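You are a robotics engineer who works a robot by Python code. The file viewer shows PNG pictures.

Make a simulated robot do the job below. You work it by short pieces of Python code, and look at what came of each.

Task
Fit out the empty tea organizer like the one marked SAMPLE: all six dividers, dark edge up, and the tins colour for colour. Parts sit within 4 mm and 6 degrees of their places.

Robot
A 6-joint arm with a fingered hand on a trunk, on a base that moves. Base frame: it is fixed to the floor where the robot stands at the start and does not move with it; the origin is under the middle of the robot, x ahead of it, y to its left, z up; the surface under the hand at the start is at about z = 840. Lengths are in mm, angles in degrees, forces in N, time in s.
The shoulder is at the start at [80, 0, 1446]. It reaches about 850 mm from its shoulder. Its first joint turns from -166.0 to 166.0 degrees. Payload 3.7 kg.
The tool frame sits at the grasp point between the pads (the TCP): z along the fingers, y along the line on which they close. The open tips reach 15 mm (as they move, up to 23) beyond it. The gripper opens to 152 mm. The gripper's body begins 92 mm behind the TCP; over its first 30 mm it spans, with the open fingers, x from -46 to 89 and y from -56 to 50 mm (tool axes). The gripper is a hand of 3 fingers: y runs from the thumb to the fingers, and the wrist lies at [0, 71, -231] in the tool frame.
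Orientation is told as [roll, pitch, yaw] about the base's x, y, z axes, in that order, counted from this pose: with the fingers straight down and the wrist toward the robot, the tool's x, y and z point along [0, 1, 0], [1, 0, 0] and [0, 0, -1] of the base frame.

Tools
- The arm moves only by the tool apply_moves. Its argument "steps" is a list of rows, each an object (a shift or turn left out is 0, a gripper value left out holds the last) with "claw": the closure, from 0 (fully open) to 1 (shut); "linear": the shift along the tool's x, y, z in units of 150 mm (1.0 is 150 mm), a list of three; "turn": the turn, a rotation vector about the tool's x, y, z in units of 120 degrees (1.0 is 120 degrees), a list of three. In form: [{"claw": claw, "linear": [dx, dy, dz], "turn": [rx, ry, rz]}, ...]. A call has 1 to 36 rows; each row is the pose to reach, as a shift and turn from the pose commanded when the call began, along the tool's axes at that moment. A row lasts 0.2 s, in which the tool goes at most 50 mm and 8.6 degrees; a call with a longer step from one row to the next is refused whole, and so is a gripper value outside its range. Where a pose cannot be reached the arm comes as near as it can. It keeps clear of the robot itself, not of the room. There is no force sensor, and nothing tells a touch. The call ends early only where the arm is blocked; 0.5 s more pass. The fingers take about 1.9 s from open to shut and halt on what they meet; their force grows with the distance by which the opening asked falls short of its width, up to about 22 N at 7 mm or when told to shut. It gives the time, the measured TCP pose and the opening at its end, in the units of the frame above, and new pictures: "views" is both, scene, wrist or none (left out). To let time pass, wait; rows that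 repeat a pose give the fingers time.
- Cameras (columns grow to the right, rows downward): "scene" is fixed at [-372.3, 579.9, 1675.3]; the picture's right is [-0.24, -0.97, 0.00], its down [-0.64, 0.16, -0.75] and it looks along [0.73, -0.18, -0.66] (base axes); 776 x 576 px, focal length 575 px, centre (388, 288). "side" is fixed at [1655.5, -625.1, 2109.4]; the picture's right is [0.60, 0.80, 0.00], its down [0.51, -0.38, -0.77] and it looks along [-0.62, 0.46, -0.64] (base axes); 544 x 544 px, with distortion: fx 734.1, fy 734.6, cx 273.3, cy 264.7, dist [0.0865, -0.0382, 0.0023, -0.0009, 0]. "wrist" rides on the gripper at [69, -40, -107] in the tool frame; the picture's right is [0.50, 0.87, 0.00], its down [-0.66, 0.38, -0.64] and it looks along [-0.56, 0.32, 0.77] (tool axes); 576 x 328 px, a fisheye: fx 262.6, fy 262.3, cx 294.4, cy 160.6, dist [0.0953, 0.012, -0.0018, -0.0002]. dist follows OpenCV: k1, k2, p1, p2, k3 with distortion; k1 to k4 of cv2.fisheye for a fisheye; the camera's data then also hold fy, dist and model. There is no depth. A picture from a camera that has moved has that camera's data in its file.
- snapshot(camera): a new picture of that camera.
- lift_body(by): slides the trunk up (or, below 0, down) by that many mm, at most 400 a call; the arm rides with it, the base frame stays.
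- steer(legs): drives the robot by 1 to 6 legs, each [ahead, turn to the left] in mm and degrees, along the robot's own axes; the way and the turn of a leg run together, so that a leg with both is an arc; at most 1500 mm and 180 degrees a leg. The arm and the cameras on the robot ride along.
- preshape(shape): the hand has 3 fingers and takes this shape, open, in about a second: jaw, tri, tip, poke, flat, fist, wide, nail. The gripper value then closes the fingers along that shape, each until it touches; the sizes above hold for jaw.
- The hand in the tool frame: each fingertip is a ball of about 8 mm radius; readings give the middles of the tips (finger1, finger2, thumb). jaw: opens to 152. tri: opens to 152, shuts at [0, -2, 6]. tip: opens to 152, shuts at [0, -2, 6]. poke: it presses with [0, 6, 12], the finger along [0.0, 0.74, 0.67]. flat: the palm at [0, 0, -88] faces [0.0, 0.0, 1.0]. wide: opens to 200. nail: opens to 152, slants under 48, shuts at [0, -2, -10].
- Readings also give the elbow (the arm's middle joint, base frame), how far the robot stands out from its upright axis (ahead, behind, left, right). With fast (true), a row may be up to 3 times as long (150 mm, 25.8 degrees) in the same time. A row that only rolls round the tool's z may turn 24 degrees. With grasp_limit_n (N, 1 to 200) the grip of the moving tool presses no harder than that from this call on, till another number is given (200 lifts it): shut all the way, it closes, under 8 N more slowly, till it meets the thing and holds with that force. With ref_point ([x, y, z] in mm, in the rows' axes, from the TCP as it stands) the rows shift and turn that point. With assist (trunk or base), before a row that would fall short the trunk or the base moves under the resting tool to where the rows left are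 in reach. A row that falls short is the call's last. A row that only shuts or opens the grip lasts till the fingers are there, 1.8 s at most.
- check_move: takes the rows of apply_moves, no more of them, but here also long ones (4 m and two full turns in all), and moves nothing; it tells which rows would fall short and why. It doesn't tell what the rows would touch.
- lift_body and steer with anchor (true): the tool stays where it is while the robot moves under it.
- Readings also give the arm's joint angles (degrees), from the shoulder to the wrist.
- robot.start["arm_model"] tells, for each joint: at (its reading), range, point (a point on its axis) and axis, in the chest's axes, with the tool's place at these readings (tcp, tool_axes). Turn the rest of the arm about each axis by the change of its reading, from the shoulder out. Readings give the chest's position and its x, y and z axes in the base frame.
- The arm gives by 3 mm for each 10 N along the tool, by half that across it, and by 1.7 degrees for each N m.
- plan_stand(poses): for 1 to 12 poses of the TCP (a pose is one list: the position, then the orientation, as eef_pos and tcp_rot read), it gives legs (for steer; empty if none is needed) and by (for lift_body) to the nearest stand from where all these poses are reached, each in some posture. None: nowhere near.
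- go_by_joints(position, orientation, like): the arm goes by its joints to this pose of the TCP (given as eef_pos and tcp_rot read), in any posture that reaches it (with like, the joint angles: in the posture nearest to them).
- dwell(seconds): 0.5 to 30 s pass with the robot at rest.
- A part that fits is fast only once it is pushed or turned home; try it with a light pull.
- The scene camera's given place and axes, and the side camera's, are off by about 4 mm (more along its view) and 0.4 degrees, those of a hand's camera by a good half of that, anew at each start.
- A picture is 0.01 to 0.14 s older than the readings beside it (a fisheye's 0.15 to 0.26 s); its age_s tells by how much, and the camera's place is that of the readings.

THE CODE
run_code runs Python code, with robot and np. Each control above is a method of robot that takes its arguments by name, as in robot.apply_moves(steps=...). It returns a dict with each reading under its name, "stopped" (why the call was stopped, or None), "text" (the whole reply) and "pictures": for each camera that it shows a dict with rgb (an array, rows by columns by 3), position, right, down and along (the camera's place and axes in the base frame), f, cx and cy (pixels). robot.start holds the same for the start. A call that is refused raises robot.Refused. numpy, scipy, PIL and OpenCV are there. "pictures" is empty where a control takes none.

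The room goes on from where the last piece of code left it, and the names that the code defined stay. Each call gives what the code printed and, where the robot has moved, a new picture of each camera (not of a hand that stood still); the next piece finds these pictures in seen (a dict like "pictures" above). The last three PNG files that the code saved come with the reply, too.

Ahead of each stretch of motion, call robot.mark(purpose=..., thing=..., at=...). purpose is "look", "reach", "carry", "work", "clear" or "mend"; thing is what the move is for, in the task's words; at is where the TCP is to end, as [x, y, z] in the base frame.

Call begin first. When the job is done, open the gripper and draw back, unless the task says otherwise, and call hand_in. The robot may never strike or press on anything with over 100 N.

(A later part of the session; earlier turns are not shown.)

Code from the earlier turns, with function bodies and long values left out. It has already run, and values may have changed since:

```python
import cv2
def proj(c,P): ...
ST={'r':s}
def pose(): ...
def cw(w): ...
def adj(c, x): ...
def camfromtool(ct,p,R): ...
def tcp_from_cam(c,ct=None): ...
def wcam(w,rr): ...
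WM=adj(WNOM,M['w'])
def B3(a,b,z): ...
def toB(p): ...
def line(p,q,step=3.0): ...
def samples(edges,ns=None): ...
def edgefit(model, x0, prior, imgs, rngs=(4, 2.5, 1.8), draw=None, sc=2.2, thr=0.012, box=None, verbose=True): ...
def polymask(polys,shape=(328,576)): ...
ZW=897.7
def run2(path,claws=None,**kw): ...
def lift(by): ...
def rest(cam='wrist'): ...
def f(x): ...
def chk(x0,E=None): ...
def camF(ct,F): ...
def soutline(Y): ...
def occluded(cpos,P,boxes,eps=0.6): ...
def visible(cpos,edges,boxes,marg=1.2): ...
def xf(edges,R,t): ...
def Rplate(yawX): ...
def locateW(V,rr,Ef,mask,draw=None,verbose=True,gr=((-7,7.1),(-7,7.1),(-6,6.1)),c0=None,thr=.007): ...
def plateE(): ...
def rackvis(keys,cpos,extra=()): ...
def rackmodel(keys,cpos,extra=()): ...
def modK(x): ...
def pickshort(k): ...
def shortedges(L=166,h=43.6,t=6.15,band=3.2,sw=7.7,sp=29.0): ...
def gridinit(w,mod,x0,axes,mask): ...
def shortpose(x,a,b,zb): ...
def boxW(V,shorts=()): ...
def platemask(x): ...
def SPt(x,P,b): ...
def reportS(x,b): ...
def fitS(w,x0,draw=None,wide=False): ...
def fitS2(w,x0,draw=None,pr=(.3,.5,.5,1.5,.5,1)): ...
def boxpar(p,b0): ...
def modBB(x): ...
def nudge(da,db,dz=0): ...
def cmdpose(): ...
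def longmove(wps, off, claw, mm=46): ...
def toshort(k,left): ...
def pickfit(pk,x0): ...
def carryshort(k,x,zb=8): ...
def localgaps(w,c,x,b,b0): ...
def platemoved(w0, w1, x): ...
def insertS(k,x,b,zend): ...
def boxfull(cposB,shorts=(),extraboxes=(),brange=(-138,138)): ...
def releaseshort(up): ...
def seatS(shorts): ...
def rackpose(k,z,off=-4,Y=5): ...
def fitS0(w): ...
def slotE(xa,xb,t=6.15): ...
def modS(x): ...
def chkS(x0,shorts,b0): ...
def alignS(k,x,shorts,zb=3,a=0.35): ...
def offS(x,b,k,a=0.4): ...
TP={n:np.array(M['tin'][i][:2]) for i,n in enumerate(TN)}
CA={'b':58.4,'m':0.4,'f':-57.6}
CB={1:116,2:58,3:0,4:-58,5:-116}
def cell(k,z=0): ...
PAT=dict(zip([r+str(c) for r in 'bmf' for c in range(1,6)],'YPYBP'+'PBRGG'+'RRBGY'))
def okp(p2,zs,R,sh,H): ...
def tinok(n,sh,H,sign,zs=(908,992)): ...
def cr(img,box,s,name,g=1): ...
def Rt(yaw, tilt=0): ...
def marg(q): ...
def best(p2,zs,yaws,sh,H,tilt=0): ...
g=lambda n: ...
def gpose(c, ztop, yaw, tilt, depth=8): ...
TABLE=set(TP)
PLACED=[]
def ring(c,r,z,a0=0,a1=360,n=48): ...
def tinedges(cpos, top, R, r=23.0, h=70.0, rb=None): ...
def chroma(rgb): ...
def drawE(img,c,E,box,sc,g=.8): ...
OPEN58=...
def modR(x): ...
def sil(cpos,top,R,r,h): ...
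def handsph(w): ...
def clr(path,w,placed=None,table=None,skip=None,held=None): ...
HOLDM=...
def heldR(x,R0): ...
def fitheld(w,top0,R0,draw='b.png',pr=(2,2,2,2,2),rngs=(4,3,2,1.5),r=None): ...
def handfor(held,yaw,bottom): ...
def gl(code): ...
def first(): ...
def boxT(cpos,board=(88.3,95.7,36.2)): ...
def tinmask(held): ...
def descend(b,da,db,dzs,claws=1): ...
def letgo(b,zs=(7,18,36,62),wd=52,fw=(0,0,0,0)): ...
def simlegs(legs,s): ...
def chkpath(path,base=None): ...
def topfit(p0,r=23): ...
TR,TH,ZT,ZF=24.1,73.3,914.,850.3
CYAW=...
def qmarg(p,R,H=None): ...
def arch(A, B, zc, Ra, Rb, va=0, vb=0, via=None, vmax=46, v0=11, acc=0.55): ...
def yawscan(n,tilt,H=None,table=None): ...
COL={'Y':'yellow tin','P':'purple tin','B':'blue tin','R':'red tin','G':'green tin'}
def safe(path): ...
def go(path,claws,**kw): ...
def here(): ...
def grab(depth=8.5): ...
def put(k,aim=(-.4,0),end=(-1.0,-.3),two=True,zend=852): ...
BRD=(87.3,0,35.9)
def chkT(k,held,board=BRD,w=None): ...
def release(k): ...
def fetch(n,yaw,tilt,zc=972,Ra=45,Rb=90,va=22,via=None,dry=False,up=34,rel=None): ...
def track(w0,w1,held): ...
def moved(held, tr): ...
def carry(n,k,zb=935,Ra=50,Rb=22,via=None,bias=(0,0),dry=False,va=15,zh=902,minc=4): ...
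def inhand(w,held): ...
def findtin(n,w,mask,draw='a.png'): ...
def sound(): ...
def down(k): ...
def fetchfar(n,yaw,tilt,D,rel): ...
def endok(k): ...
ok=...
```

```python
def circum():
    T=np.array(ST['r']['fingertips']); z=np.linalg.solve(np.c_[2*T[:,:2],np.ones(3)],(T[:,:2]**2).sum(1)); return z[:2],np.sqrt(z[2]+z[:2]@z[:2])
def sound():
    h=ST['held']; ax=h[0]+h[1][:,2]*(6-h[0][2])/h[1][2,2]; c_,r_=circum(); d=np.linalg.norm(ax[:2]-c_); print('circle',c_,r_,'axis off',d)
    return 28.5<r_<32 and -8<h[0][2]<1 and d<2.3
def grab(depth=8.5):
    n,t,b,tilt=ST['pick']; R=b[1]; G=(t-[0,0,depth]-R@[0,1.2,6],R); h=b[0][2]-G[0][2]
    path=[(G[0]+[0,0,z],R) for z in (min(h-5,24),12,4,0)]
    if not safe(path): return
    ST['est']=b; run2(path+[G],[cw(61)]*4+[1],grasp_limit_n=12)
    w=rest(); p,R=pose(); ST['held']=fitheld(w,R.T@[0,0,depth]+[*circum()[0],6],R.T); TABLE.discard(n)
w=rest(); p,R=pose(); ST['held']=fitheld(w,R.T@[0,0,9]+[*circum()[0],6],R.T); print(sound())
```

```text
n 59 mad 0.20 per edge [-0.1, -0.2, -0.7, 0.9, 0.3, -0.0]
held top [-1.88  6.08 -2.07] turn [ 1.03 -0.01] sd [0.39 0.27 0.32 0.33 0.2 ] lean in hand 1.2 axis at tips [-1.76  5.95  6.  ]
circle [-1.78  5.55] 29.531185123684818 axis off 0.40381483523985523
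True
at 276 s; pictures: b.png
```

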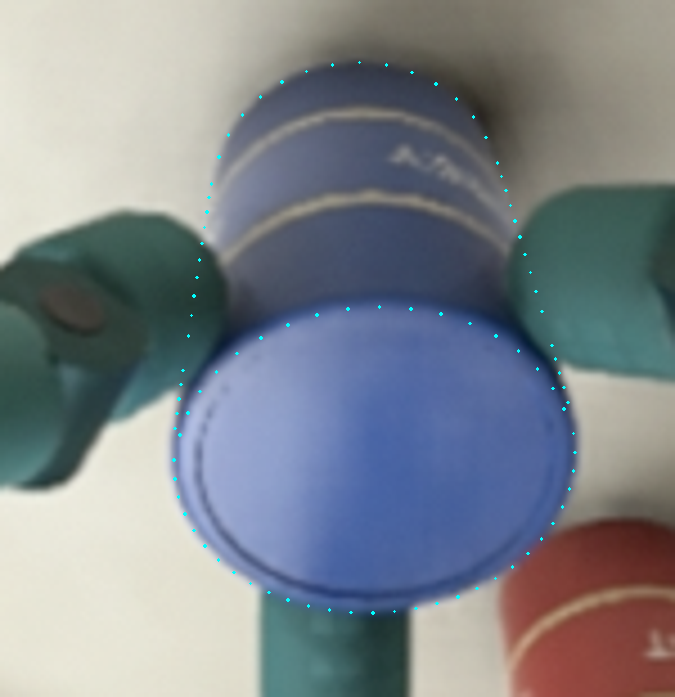

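```python
def release(k):
    b=ST['chk'][0]; p,R=b; ST['est']=b; ST['wr']=max(52,2*(np.linalg.norm(np.array(ST['r']['fingertips'])[:,:2],axis=1).max()+4-8))
    robot.mark(purpose='clear',thing=COL[PAT[k]],at=(p+[0,0,30]).tolist()); run2([b],cw(ST['wr'])); PLACED.append(k)
def fetch(n,yaw,tilt,zc=972,Ra=45,Rb=90,va=22,via=None,dry=False,up=34,rel=None):
    A=here(); G=gpose(TP[n],ZT,yaw,tilt,8); B=(G[0]+[0,0,up],G[1])
    path,dense=arch(A,B,max(zc,A[0][2]),Ra,Rb,va,0,via,v0=9,acc=.7)
    c=clr([p for p in dense if p[0][2]-A[0][2]>va+4 or np.linalg.norm((p[0]-A[0])[:2])>4],58,placed=PLACED+([rel] if rel else [])); print(c)
    if not safe(path) or min([v[0] for v in c.values()]+[99])<1 or dry: return None
    if rel: release(rel)
    robot.mark(purpose='reach',thing=COL[n[0]],at=G[0].tolist())
    go(path,[cw(ST['wr']) if (np.linalg.norm(p[0]-A[0])<40 or ST['wr']>57) else cw(61) for p in path]); w=rest(); t,b=findtin(n,w,OPEN58); ST['pick']=(n,t,b,tilt); return True
if endok('f3'): ok=carry('B1','f3',zb=936,Ra=60,Rb=25,via=(600,200))
```

```text
rows 3 joint margin 5 at 2 every row is in reach
{'box': (4.3, 41, 114), 'm1': (12.3, 26, 138), 'm2': (12.4, 31, 62), 'm3': (9.4, 37, 70)}
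rows 15 joint margin 7 at 12 every row is in reach
t 279.0 pos [641.6, -10.7, 969.7] rot [-0.7, -0.9, -104.0] w 41.8 q [21.1, -17.1, 0.0, 128.4, 40.1, -102.9, 109.1] H [362.5, -71.6, 1476.6] stopped None
  tips [[26.2, 15.0, 6.3], [-27.8, 15.6, 5.7], [0.4, -23.9, 5.5]]
 px shift lid 0.4 -0.2 (0.67)  body -0.2 -0.2 (0.86)
shift in hand: top [ 0.22  0.11 -0.  ] bottom [-0.01 -0.27 -0.01]
 cam dev [6.26 5.72 1.16 0.01 0.26 0.27] sd [0.34 0.45 0.16 0.13 0.07 0.06]
bottom off [ -4.43  -0.16 901.4 ] top off [ -4.54  -1.   974.69] | tcp [-57.74   3.61 972.54] est [-53.06   4.39 973.11]
vision-cmd [-3.16 -7.31  1.08]
at 279 s; pictures: scene, wrist, side, b.png, a.png
```

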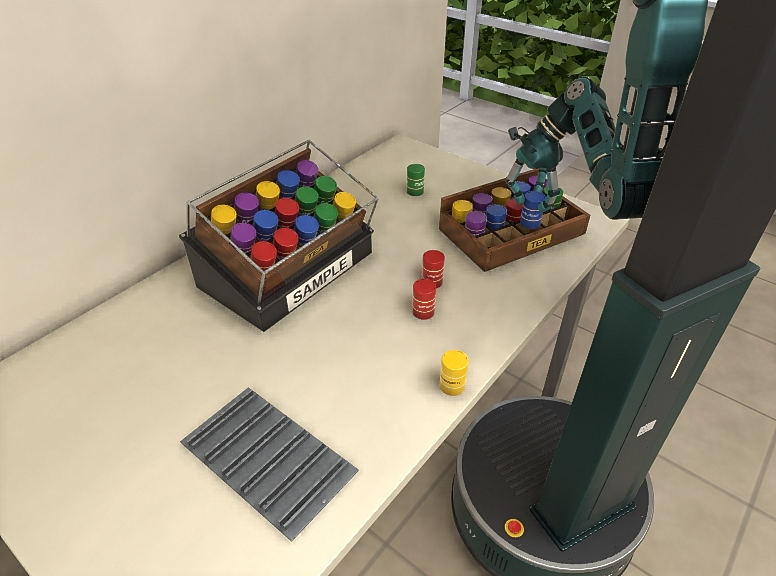

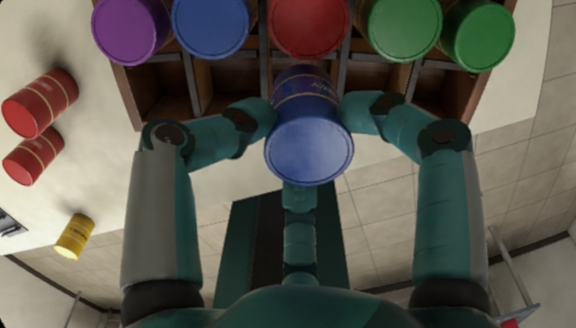

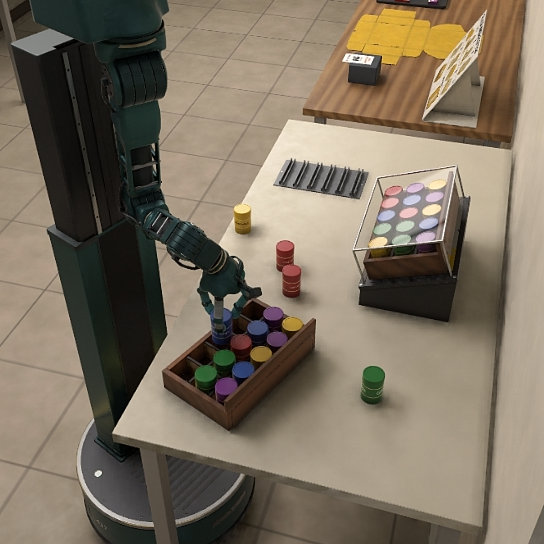

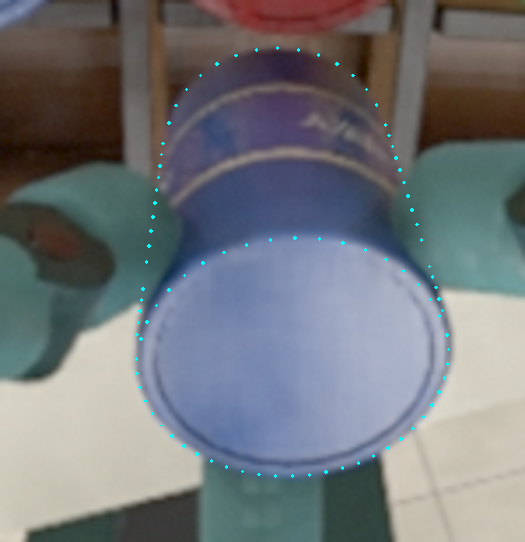

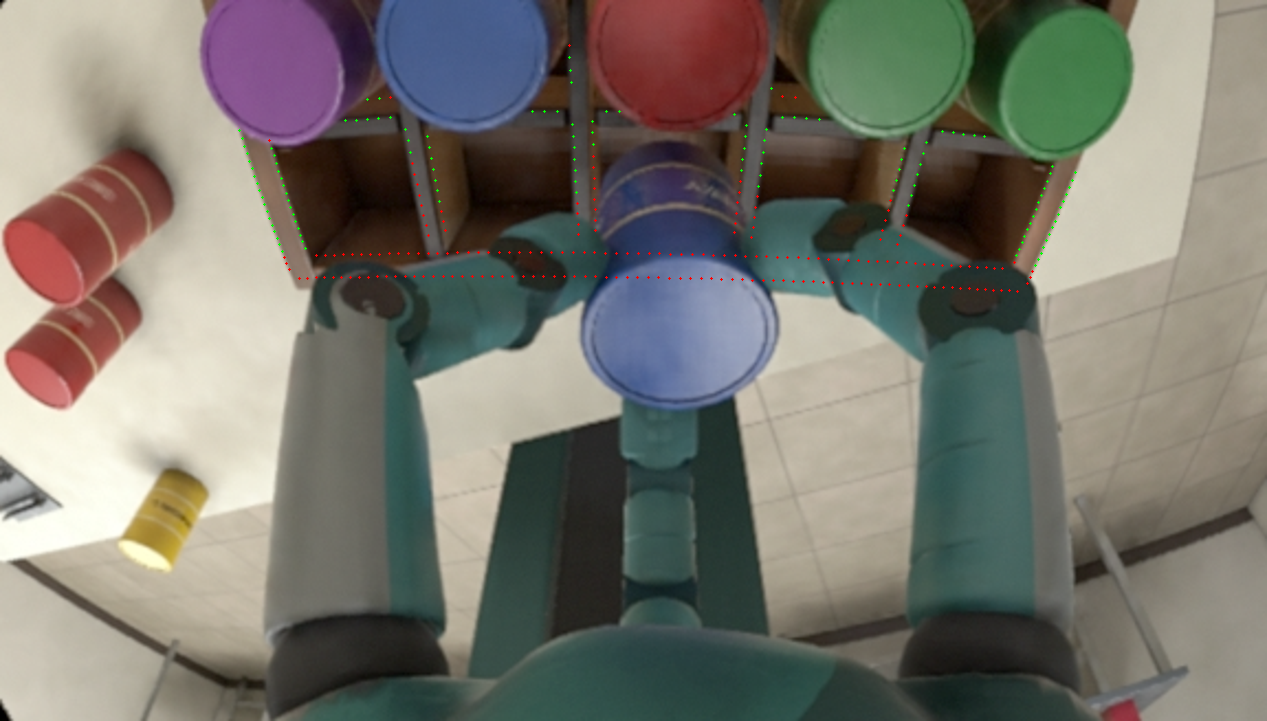

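```python
def locate2(w,mask,x0=None,draw='a.png'):
    # start from the commanded pose; the placed tins' rims help
    p,R=here(); c0=camfromtool(WM,p,R); cr_=wcam(w,ST['r']); E=boxT(c0['position'],BRD)
    for k_ in ('right','down','along'): c0[k_]=adj(cr_,[0,0,0,.3,.1,.15])[k_]
    rings=lambda cpos:[tinedges(cpos,cell(k,ZF+TH),np.eye(3),23.8,TH)[0] for k in PLACED if k[0]!='b' and not(k[0]=='m' and 'f'+k[1] in PLACED)]
    return c0,E,rings(c0['position'])
w=ST['w']; mask=HOLDM|tinmask(ST['held']); c0,E,RG=locate2(w,mask)
x1,s1=edgefit(lambda x:[(adj(c0,x),E)],np.zeros(6),[2,2,2,.15,.15,.15],[(w['rgb'],mask)],rngs=(2.5,1.5,1.5),thr=.006,draw='a.png',box=(90,0,540,150),sc=3); print(x1,s1,toB(tcp_from_cam(adj(c0,x1))[0]))
x2,s2=edgefit(lambda x:[(adj(c0,x),RG)],np.zeros(6),[3,3,2,.15,.15,.15],[(chroma(w['rgb']),mask)],rngs=(5,3,2.5),thr=.004); print(x2,s2,toB(tcp_from_cam(adj(c0,x2))[0]))
print(toB(here()[0]))
cr(w['rgb'],(100,20,330,160),5.5,'b.png',.6); cr(w['rgb'],(300,20,530,160),5.5,'c.png',.6);
```

```text
n 123 mad 0.27 per edge [-0.4, 0.0, -0.2, 0.2, None, None, None, -0.1, None, 0.6, None, -0.3, -0.4, -0.0, None, None, None, None, None, None, None, None, None, None, None, 1.4, 1.1, 1.1, 1.2, 0.3, None, None, None, -0.0, -1.5, None, None, -0.2, -0.3, None]
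[ 2.21 -1.54 -0.63 -0.09  0.24  0.2 ] [0.31 0.43 0.17 0.13 0.06 0.06] [-51.69   3.25 972.53]
 n 131 mad 0.28 per edge [-0.0, 0.1, -0.7, 0.7, -0.1]
[ 0.88 -1.03  0.65  0.01  0.23 -0.23] [0.24 0.38 0.23 0.14 0.06 0.04] [-53.14   4.46 972.06]
[-53.13   4.77 972.96]
at 279 s; pictures: scene, wrist, side, a.png, b.png, c.png
```

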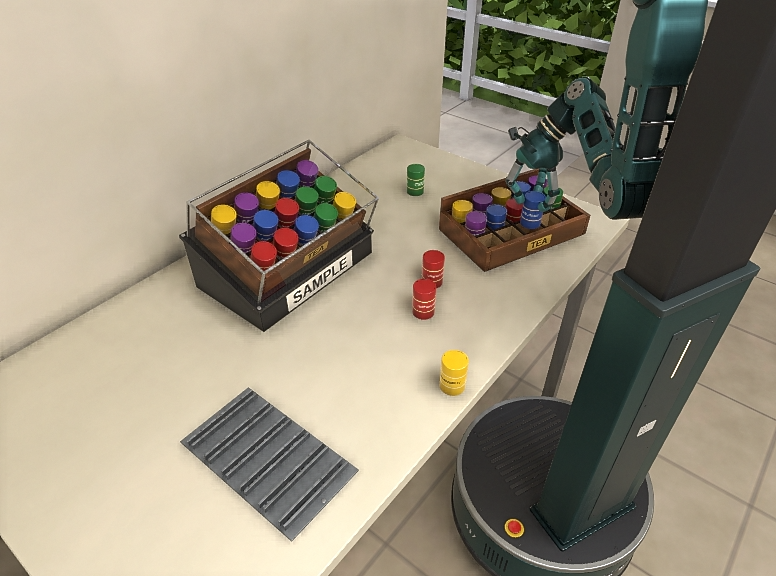

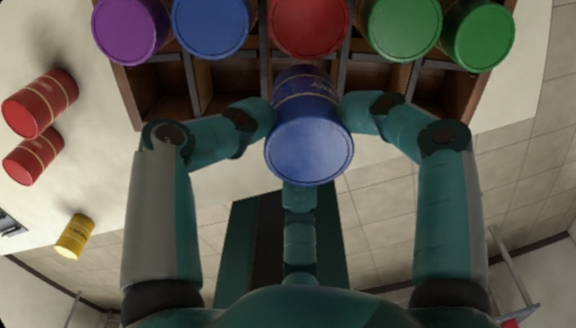

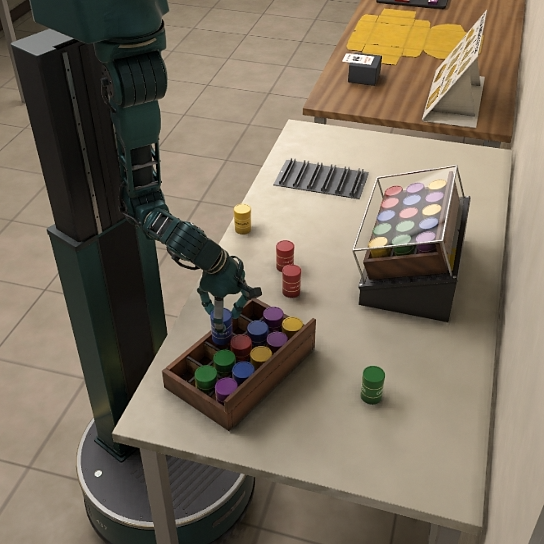

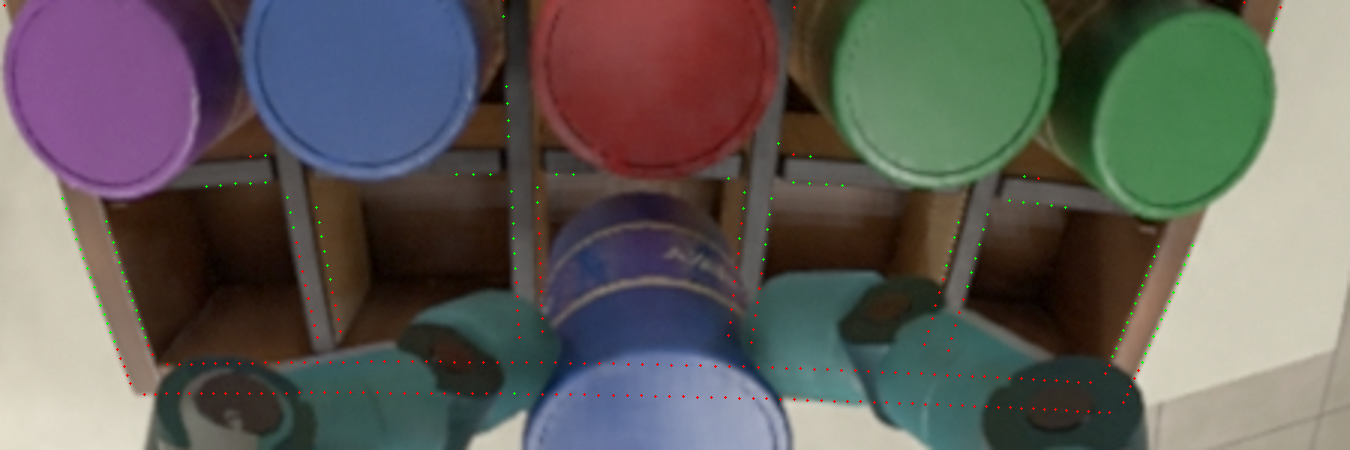

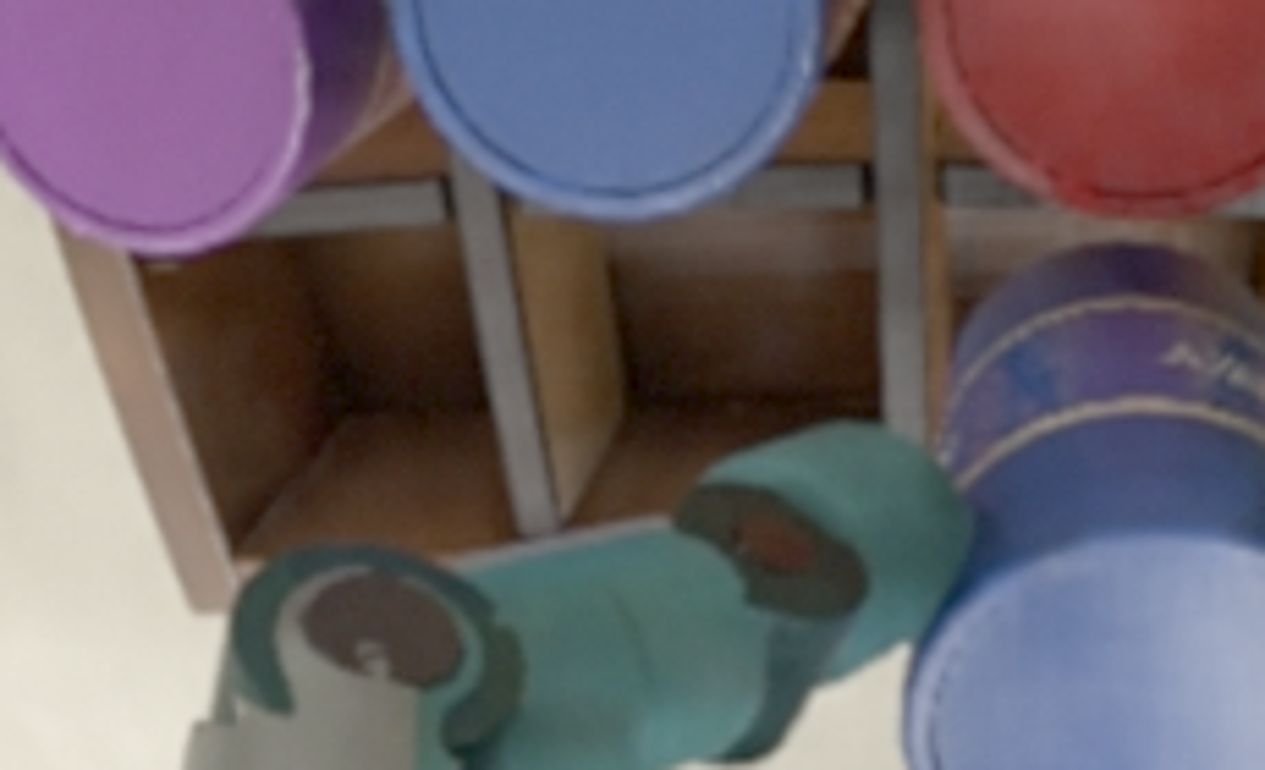

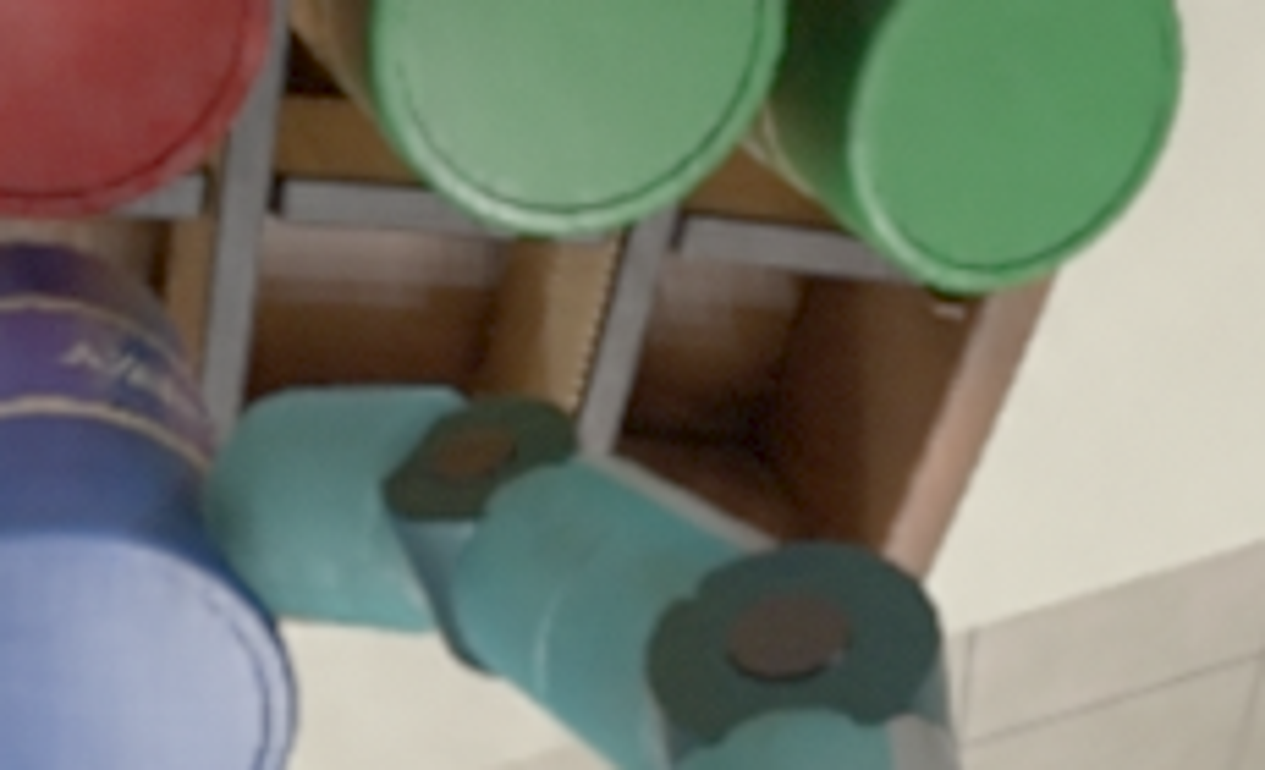

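```python
def frontE(cpos):
    cB=toB(cpos); zl=ZW-4.1; E=[]
    for s_ in (1,-1): E+=[line(B3(-82,s_*142,ZW),B3(60,s_*142,ZW),2.5),line(B3(-92,s_*153.3,ZW),B3(60,s_*153.3,ZW),2.5)]
    E+=[line(B3(-83.6,-140,ZW),B3(-83.6,140,ZW),2.5),line(B3(-94.2,-152,ZW),B3(-94.2,152,ZW),2.5)]
    for b0,b1 in ((-137,-93),(-81,-35),(-23,23),(35,81),(93,137)): E+=[line(B3(-31.55,b0,zl),B3(-31.55,b1,zl),1.5),line(B3(-25.45,b0,zl-3.2),B3(-25.45,b1,zl-3.2),1.5)]
    for b in (87,29,-29,-87):
        sg=1 if cB[1]>b else -1; E+=[line(B3(-80,b-sg*3.07,zl),B3(-10,b-sg*3.07,zl),3),line(B3(-80,b+sg*3.07,zl-3.2),B3(-10,b+sg*3.07,zl-3.2),3)]
    return E
def tinsmask(c):
    return polymask([cv2.convexHull(proj(c,np.vstack([samples([ring(cell(k),TR+2.6,z)])[0] for z in (ZF+TH,ZW-3)])).astype(np.float32))[:,0] for k in PLACED if k[0]!='b' or 1])
def chkF(k,held,board=None,w=None):
    w=w or rest(); ST['w']=w; mask=HOLDM|tinmask(held); c0,E,RG=locate2(w,mask)
    x2,s2=edgefit(lambda x:[(adj(c0,x),RG)],np.zeros(6),[3,3,2,.1,.1,.1],[(chroma(w['rgb']),mask)],rngs=(7,5,3,2.5),thr=.004,verbose=False); c1=adj(c0,x2)
    E=frontE(c1['position']); m2=mask|tinsmask(c1)
    x1,s1=edgefit(lambda x:[(adj(c1,x),E)],np.zeros(6),[1.2,1.2,1.2,.12,.12,.12],[(w['rgb'],m2)],rngs=(2.2,1.5,1.5),thr=.006,draw='a.png',box=(20,0,576,200),sc=2.4,verbose=False)
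    c=adj(c1,x1); b=tcp_from_cam(c); ST['c']=c
    top=toB(b[0]+b[1]@held[0]); bot=toB(b[0]+b[1]@(held[0]-TH*held[1][:,2])); cc=np.array([CA[k[0]],CB[int(k[1])],0])
    print('bottom off',bot-cc,'top off',top-cc,'| tcp by edges',toB(b[0]),'by tins',toB(tcp_from_cam(c1)[0]),'cmd',toB(here()[0]),'sd',s1[:3])
    return b,bot-cc,top-cc
chkT_old=chkT; chkT=chkF
ST['chk']=chkT('f3',ST['held'],None,ST['w'])
```

```text
bottom off [  1.26  -0.44 901.33] top off [  1.45  -1.42 974.62] | tcp by edges [-51.76   3.2  972.46] by tins [-53.14   4.45 972.04] cmd [-53.13   4.77 972.96] sd [0.25 0.35 0.14]
at 279 s; pictures: scene, wrist, side, a.png
```

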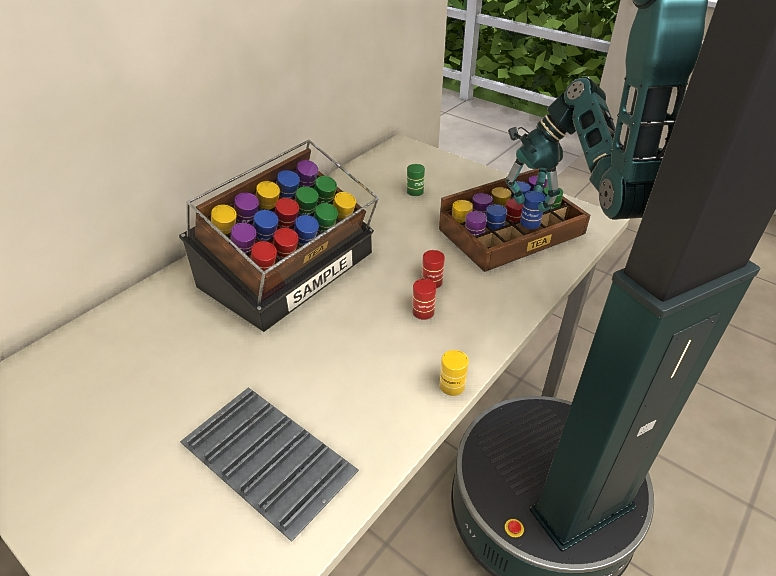

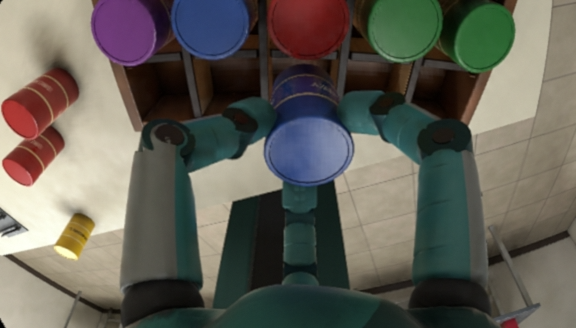

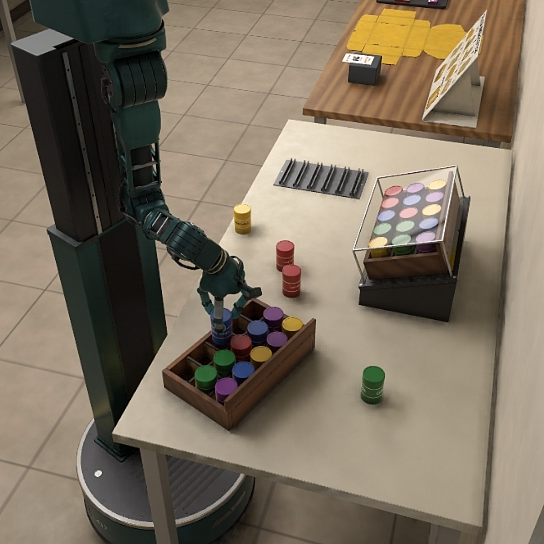

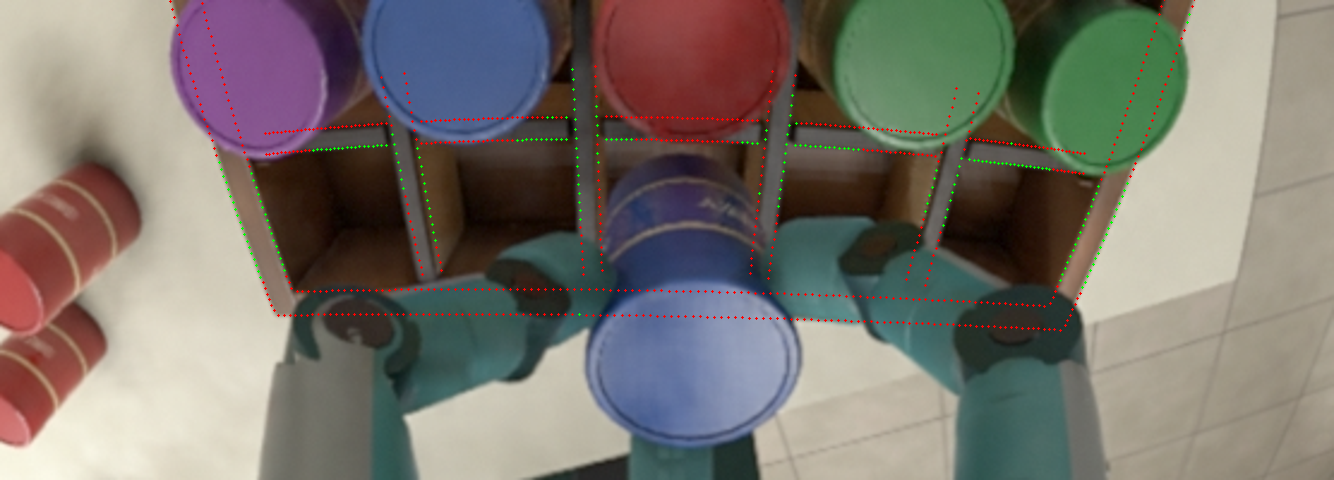

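```python
ok=put('f3',aim=(0,.1),end=(0,.3),two=True,zend=853); print(ok)
```

```text
t 280.3 pos [638.5, -10.3, 951.0] rot [-0.6, -0.9, -104.0] w 41.8 q [21.0, -18.2, 0.0, 125.1, 39.5, -99.4, 106.3] H [362.6, -71.7, 1476.6] stopped None
  tips [[26.2, 15.0, 6.3], [-27.8, 15.6, 5.7], [0.4, -23.9, 5.5]]
bottom off [ -0.91   0.46 881.15] top off [ -0.86  -0.26 954.45] | tcp by edges [-54.06   4.35 952.28] by tins [-55.35   5.54 951.81] cmd [-54.42   5.12 953.29] sd [0.21 0.29 0.11]
 px shift lid -0.0 -0.0 (0.89)  body -0.2 -0.0 (0.82)
t 281.4 pos [639.9, -10.0, 922.1] rot [-0.7, -0.9, -104.0] w 41.8 q [21.0, -18.6, 0.0, 119.1, 39.0, -94.5, 102.3] H [362.6, -71.7, 1476.6] stopped None
  tips [[26.2, 15.0, 6.3], [-27.8, 15.6, 5.7], [0.4, -23.9, 5.5]]
bottom off [  0.06   0.41 853.15] top off [  0.05  -0.25 926.45] | tcp by edges [-53.16   4.36 924.28] by tins [-54.71   5.45 923.84] cmd [-53.45   4.86 924.96] sd [0.19 0.2  0.08]
 px shift lid -0.0 -0.0 (0.84)  body -0.0 -0.0 (0.26)
True
at 281 s; pictures: scene, wrist, side, a.png
```

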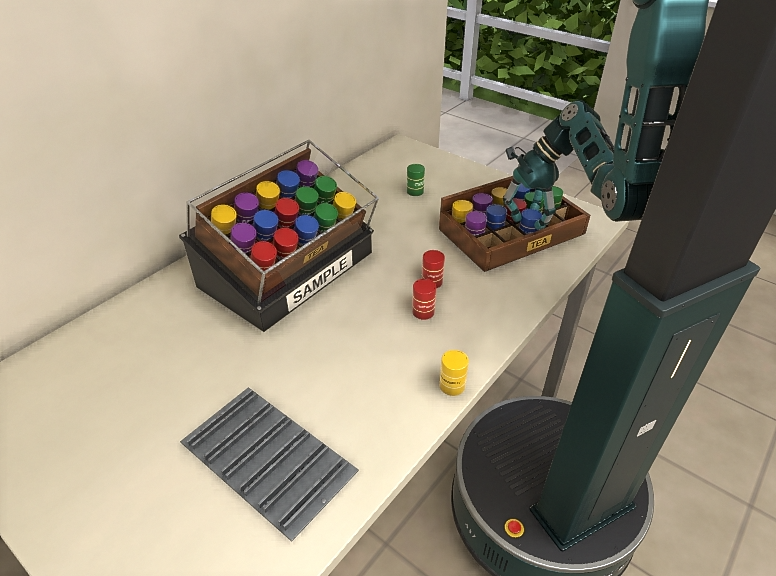

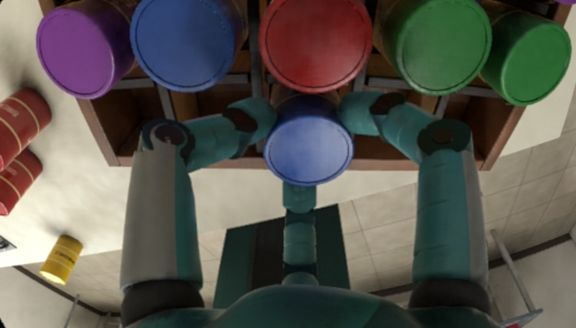

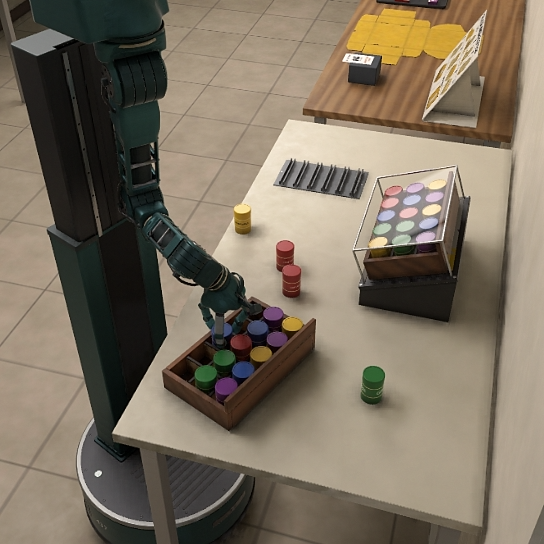

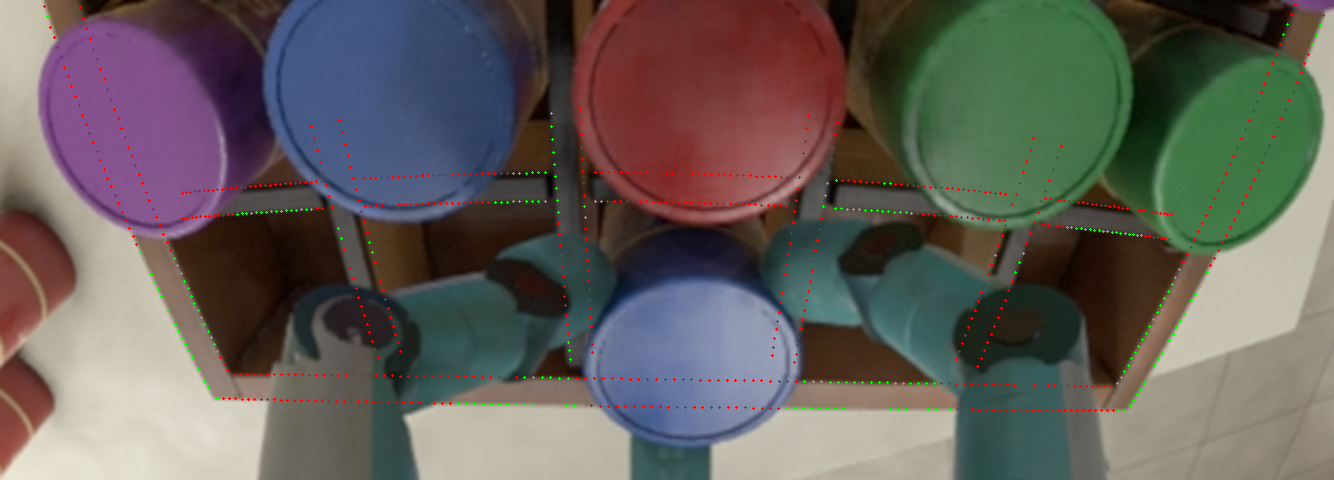

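```python
ok=fetch('R2',-75,0,rel='f3',zc=962,Ra=35,va=22,Rb=80,via=(625,125))
```

```text
{'m2': (18.8, 0, 36), 'm3': (19.6, 0, 0), 'f3': (17.4, 0, 0), 'R2': (19.0, 24, 18)}
rows 10 joint margin 6 at 0 every row is in reach
t 282.7 pos [640.1, -10.1, 922.6] rot [-0.6, -0.9, -104.0] w 57.7 q [21.0, -18.6, 0.0, 119.2, 39.0, -94.5, 102.3] H [362.6, -71.7, 1476.6] stopped None
  tips [[31.2, 17.5, 6.2], [-32.6, 19.6, 5.9], [-0.1, -35.5, 6.7]]
t 285.1 pos [556.0, 250.8, 945.4] rot [-0.2, -0.3, -75.0] w 61.7 q [-46.5, -4.0, 0.0, 111.0, 27.6, -78.0, 136.5] H [362.5, -71.7, 1476.6] stopped None
  tips [[34.2, 18.7, 5.6], [-32.6, 19.6, 5.9], [0.3, -39.4, 5.9]]
 n 74 mad 0.17 per edge [-0.0, 0.0, -0.1, -0.1, 0.0, 0.1]
tin [556.48 250.2  912.09  23.52] vs map [-1.69  4.34 -0.91] from tcp [  0.31  -0.27 -32.77]
at 285 s; pictures: scene, wrist, side, a.png
```

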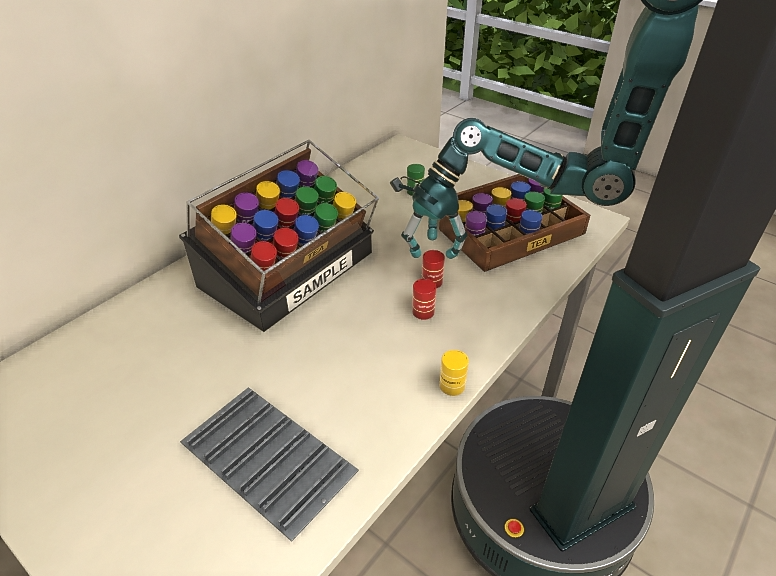

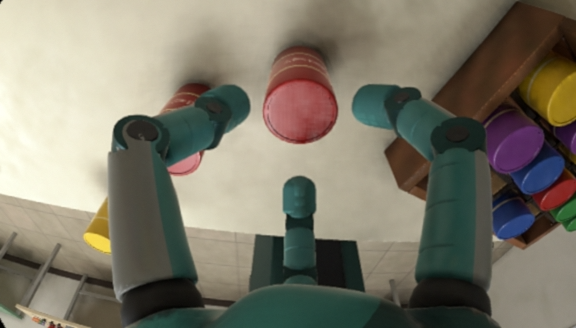

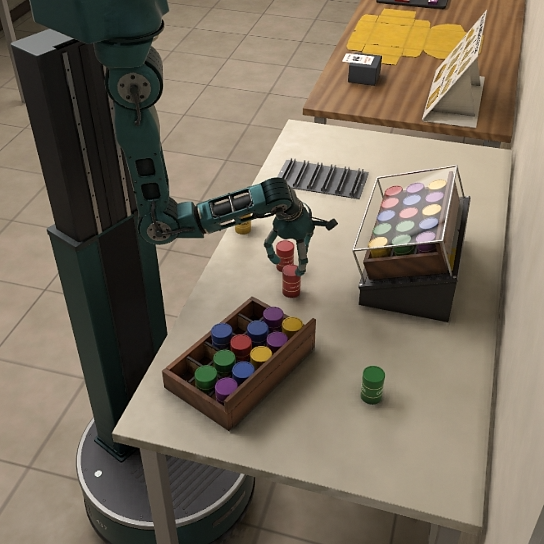

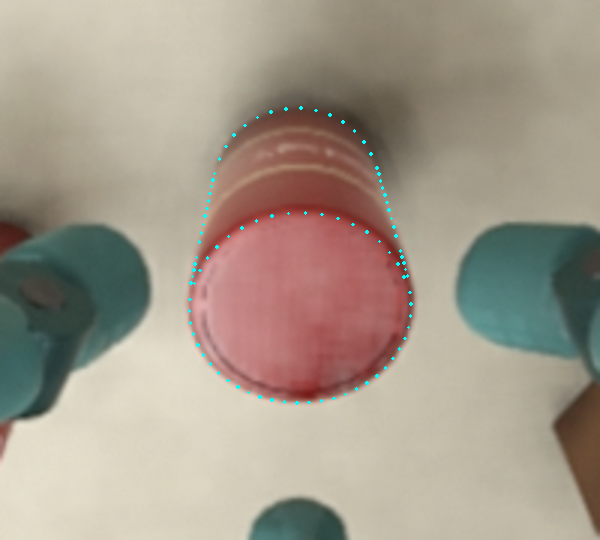

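```python
CYAW.update(f2=-90,f1=-90)
def locate2(w,mask):
    p,R=here(); c0=camfromtool(WM,p,R); cr_=wcam(w,ST['r'])
    for k_ in ('right','down','along'): c0[k_]=adj(cr_,[0,0,0,.3,.15,.15])[k_]
    RG=[tinedges(c0['position'],B3(CA[k[0]]+.9*(k[0]=='m'),CB[int(k[1])]-.7*(k[0]=='m'),ZF+TH+.4),np.eye(3),23.8,TH)[0] for k in PLACED if k[0]!='b']
    return c0,None,RG
grab(8)
if sound() and endok('f2'): ok=carry('R2','f2',zb=936,Ra=60,Rb=25,via=(602,140))
```

```text
rows 4 joint margin 33 at 3 every row is in reach
t 287.9 pos [557.1, 253.9, 910.0] rot [-0.2, -0.2, -75.1] w 40.3 q [-46.5, -4.3, 0.0, 103.5, 28.6, -71.1, 132.8] H [362.7, -71.6, 1476.5] stopped None
  tips [[28.8, 15.9, 5.3], [-29.1, 15.8, 6.4], [-0.4, -22.9, 6.7]]
 n 58 mad 0.22 per edge [-0.1, -0.3, -0.2, None, 0.3, -0.0]
held top [-0.92  8.16 -2.56] turn [ 0.06 -0.41] sd [0.35 0.25 0.29 0.28 0.24] lean in hand 0.6 axis at tips [-0.83  8.13  6.  ]
circle [-0.14  7.29] 30.18951743545159 axis off 1.0920287740397767
rows 3 joint margin 4 at 2 every row is in reach
{'box': (4.3, 25, 102), 'm1': (13.4, 15, 62), 'm2': (9.8, 21, 66), 'f3': (10.2, 25, 126)}
rows 10 joint margin 7 at 9 every row is in reach
t 290.4 pos [622.8, 48.3, 969.3] rot [-0.5, -0.1, -90.1] w 40.7 q [4.1, -17.5, 0.0, 128.3, 40.1, -100.2, 111.1] H [362.7, -71.6, 1476.6] stopped None
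  tips [[28.8, 15.9, 5.3], [-28.3, 15.6, 6.8], [0.3, -22.3, 4.9]]
 px shift lid -0.4 0.6 (0.86)  body -0.6 -0.2 (0.80)
shift in hand: top [-0.46  0.04  0.  ] bottom [ 0.07 -0.52 -0.01]
bottom off [  0.51   1.39 901.97] top off [  0.13   0.5  975.26] | tcp by edges [-54.06  66.08 972.72] by tins [-54.23  66.87 971.76] cmd [-55.16  65.29 972.49] sd [0.29 0.33 0.18]
vision-cmd [ 1.86 -3.95  1.72]
at 290 s; pictures: scene, wrist, side, b.png, a.png
```

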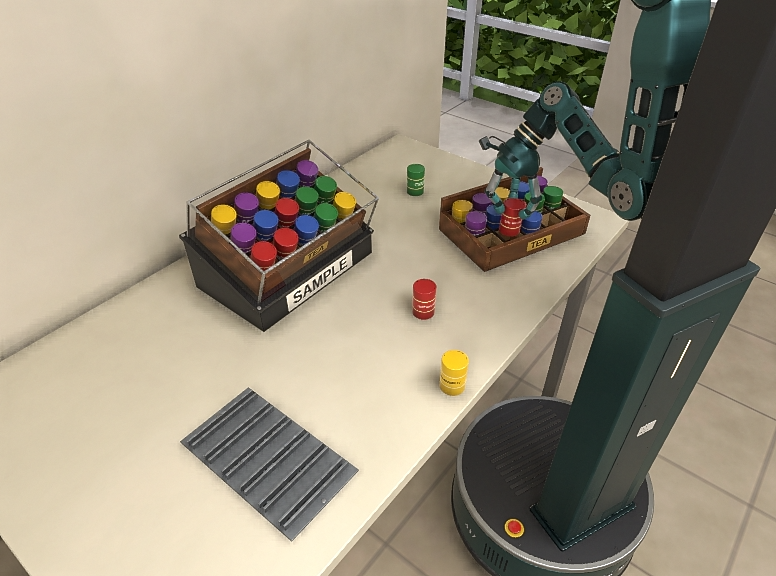

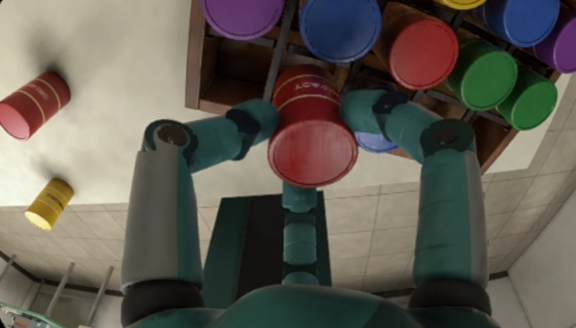

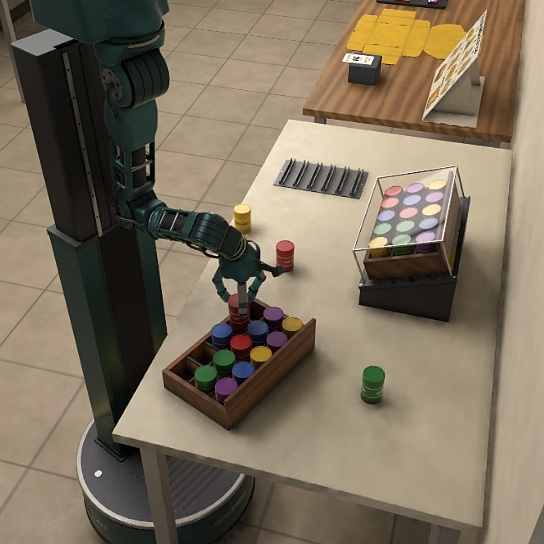

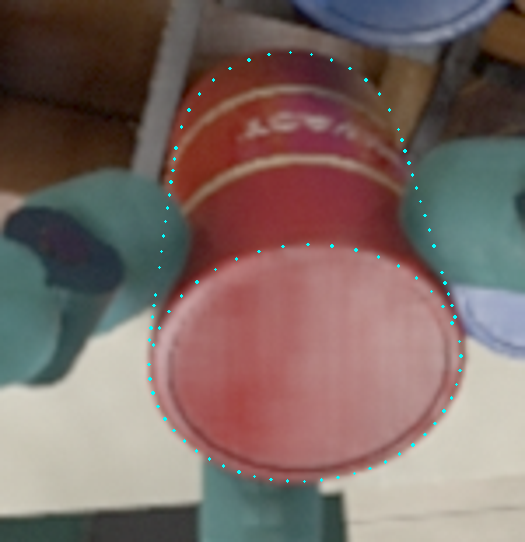

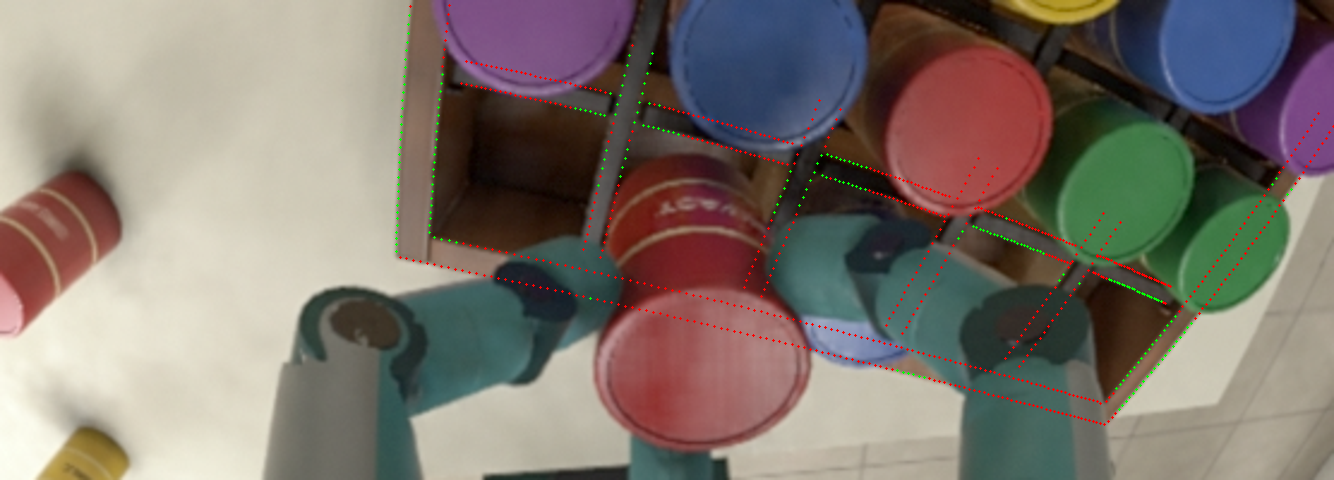

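```python
for y in (-90,-94,-97):
    pf=handfor(ST['held'],y,cell('f2',853)); print(y,clr([pf],50),clr([pf],57),qmarg(*pf))
```

```text
-90 {'box': (9.6, 0, 0), 'm1': (13.0, 0, 39), 'm2': (-0.5, 0, 2), 'm3': (5.4, 0, 6), 'f3': (14.9, 0, 2)} {'box': (9.6, 0, 0), 'm1': (11.3, 0, 39), 'm2': (-0.8, 0, 2), 'm3': (3.0, 0, 6), 'f3': (14.7, 0, 2)} 5.594141712215276
-94 {'box': (9.6, 0, 0), 'm1': (10.4, 0, 39), 'm2': (1.9, 0, 2), 'm3': (4.7, 0, 6), 'f3': (12.3, 0, 3)} {'box': (9.6, 0, 0), 'm1': (8.5, 0, 39), 'm2': (1.9, 0, 2), 'm3': (2.3, 0, 6), 'f3': (11.9, 0, 2)} 4.140482919225974
-97 {'box': (9.6, 0, 0), 'm1': (8.7, 0, 39), 'm2': (3.8, 0, 2), 'm3': (4.4, 0, 6), 'f3': (10.2, 0, 3)} {'box': (9.6, 0, 0), 'm1': (6.5, 0, 39), 'm2': (3.9, 0, 1), 'm3': (2.0, 0, 6), 'f3': (9.8, 0, 2)} 3.056086892039559
at 290 s; pictures: none, as the robot has not moved
```

```python
ok=put('f2',aim=(-.2,.2),end=(-.9,.4),two=True,zend=853.5); print(ok)
```

```text
t 291.9 pos [623.3, 46.6, 952.2] rot [-0.3, -0.1, -90.2] w 41.2 q [4.6, -18.3, 0.0, 124.8, 39.7, -97.3, 108.0] H [362.5, -71.7, 1476.6] stopped None
  tips [[28.1, 16.1, 4.6], [-28.3, 15.6, 6.8], [0.3, -22.3, 4.9]]
bottom off [ -0.87  -1.02 881.08] top off [ -1.26  -1.95 954.38] | tcp by edges [-55.43  63.63 951.83] by tins [-55.86  64.59 950.4 ] cmd [-55.18  64.33 952.59] sd [0.23 0.3  0.15]
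 px shift lid -0.0 0.2 (0.93)  body -0.0 -0.0 (0.90)
t 293.0 pos [623.7, 47.9, 923.0] rot [-0.5, -0.1, -90.1] w 41.0 q [4.3, -18.7, 0.0, 119.1, 39.3, -92.4, 104.3] H [362.7, -71.7, 1476.6] stopped None
  tips [[28.1, 16.1, 4.6], [-28.3, 15.6, 6.8], [0.3, -22.3, 4.9]]
bottom off [  1.15   0.22 853.89] top off [  0.78  -0.5  927.18] | tcp by edges [-53.38  65.06 924.62] by tins [-54.97  65.5  923.31] cmd [-54.92  65.3  924.92] sd [0.24 0.31 0.17]
 px shift lid -0.4 -0.0 (0.89)  body -0.2 0.2 (0.50)
True
at 293 s; pictures: scene, wrist, side, a.png
```

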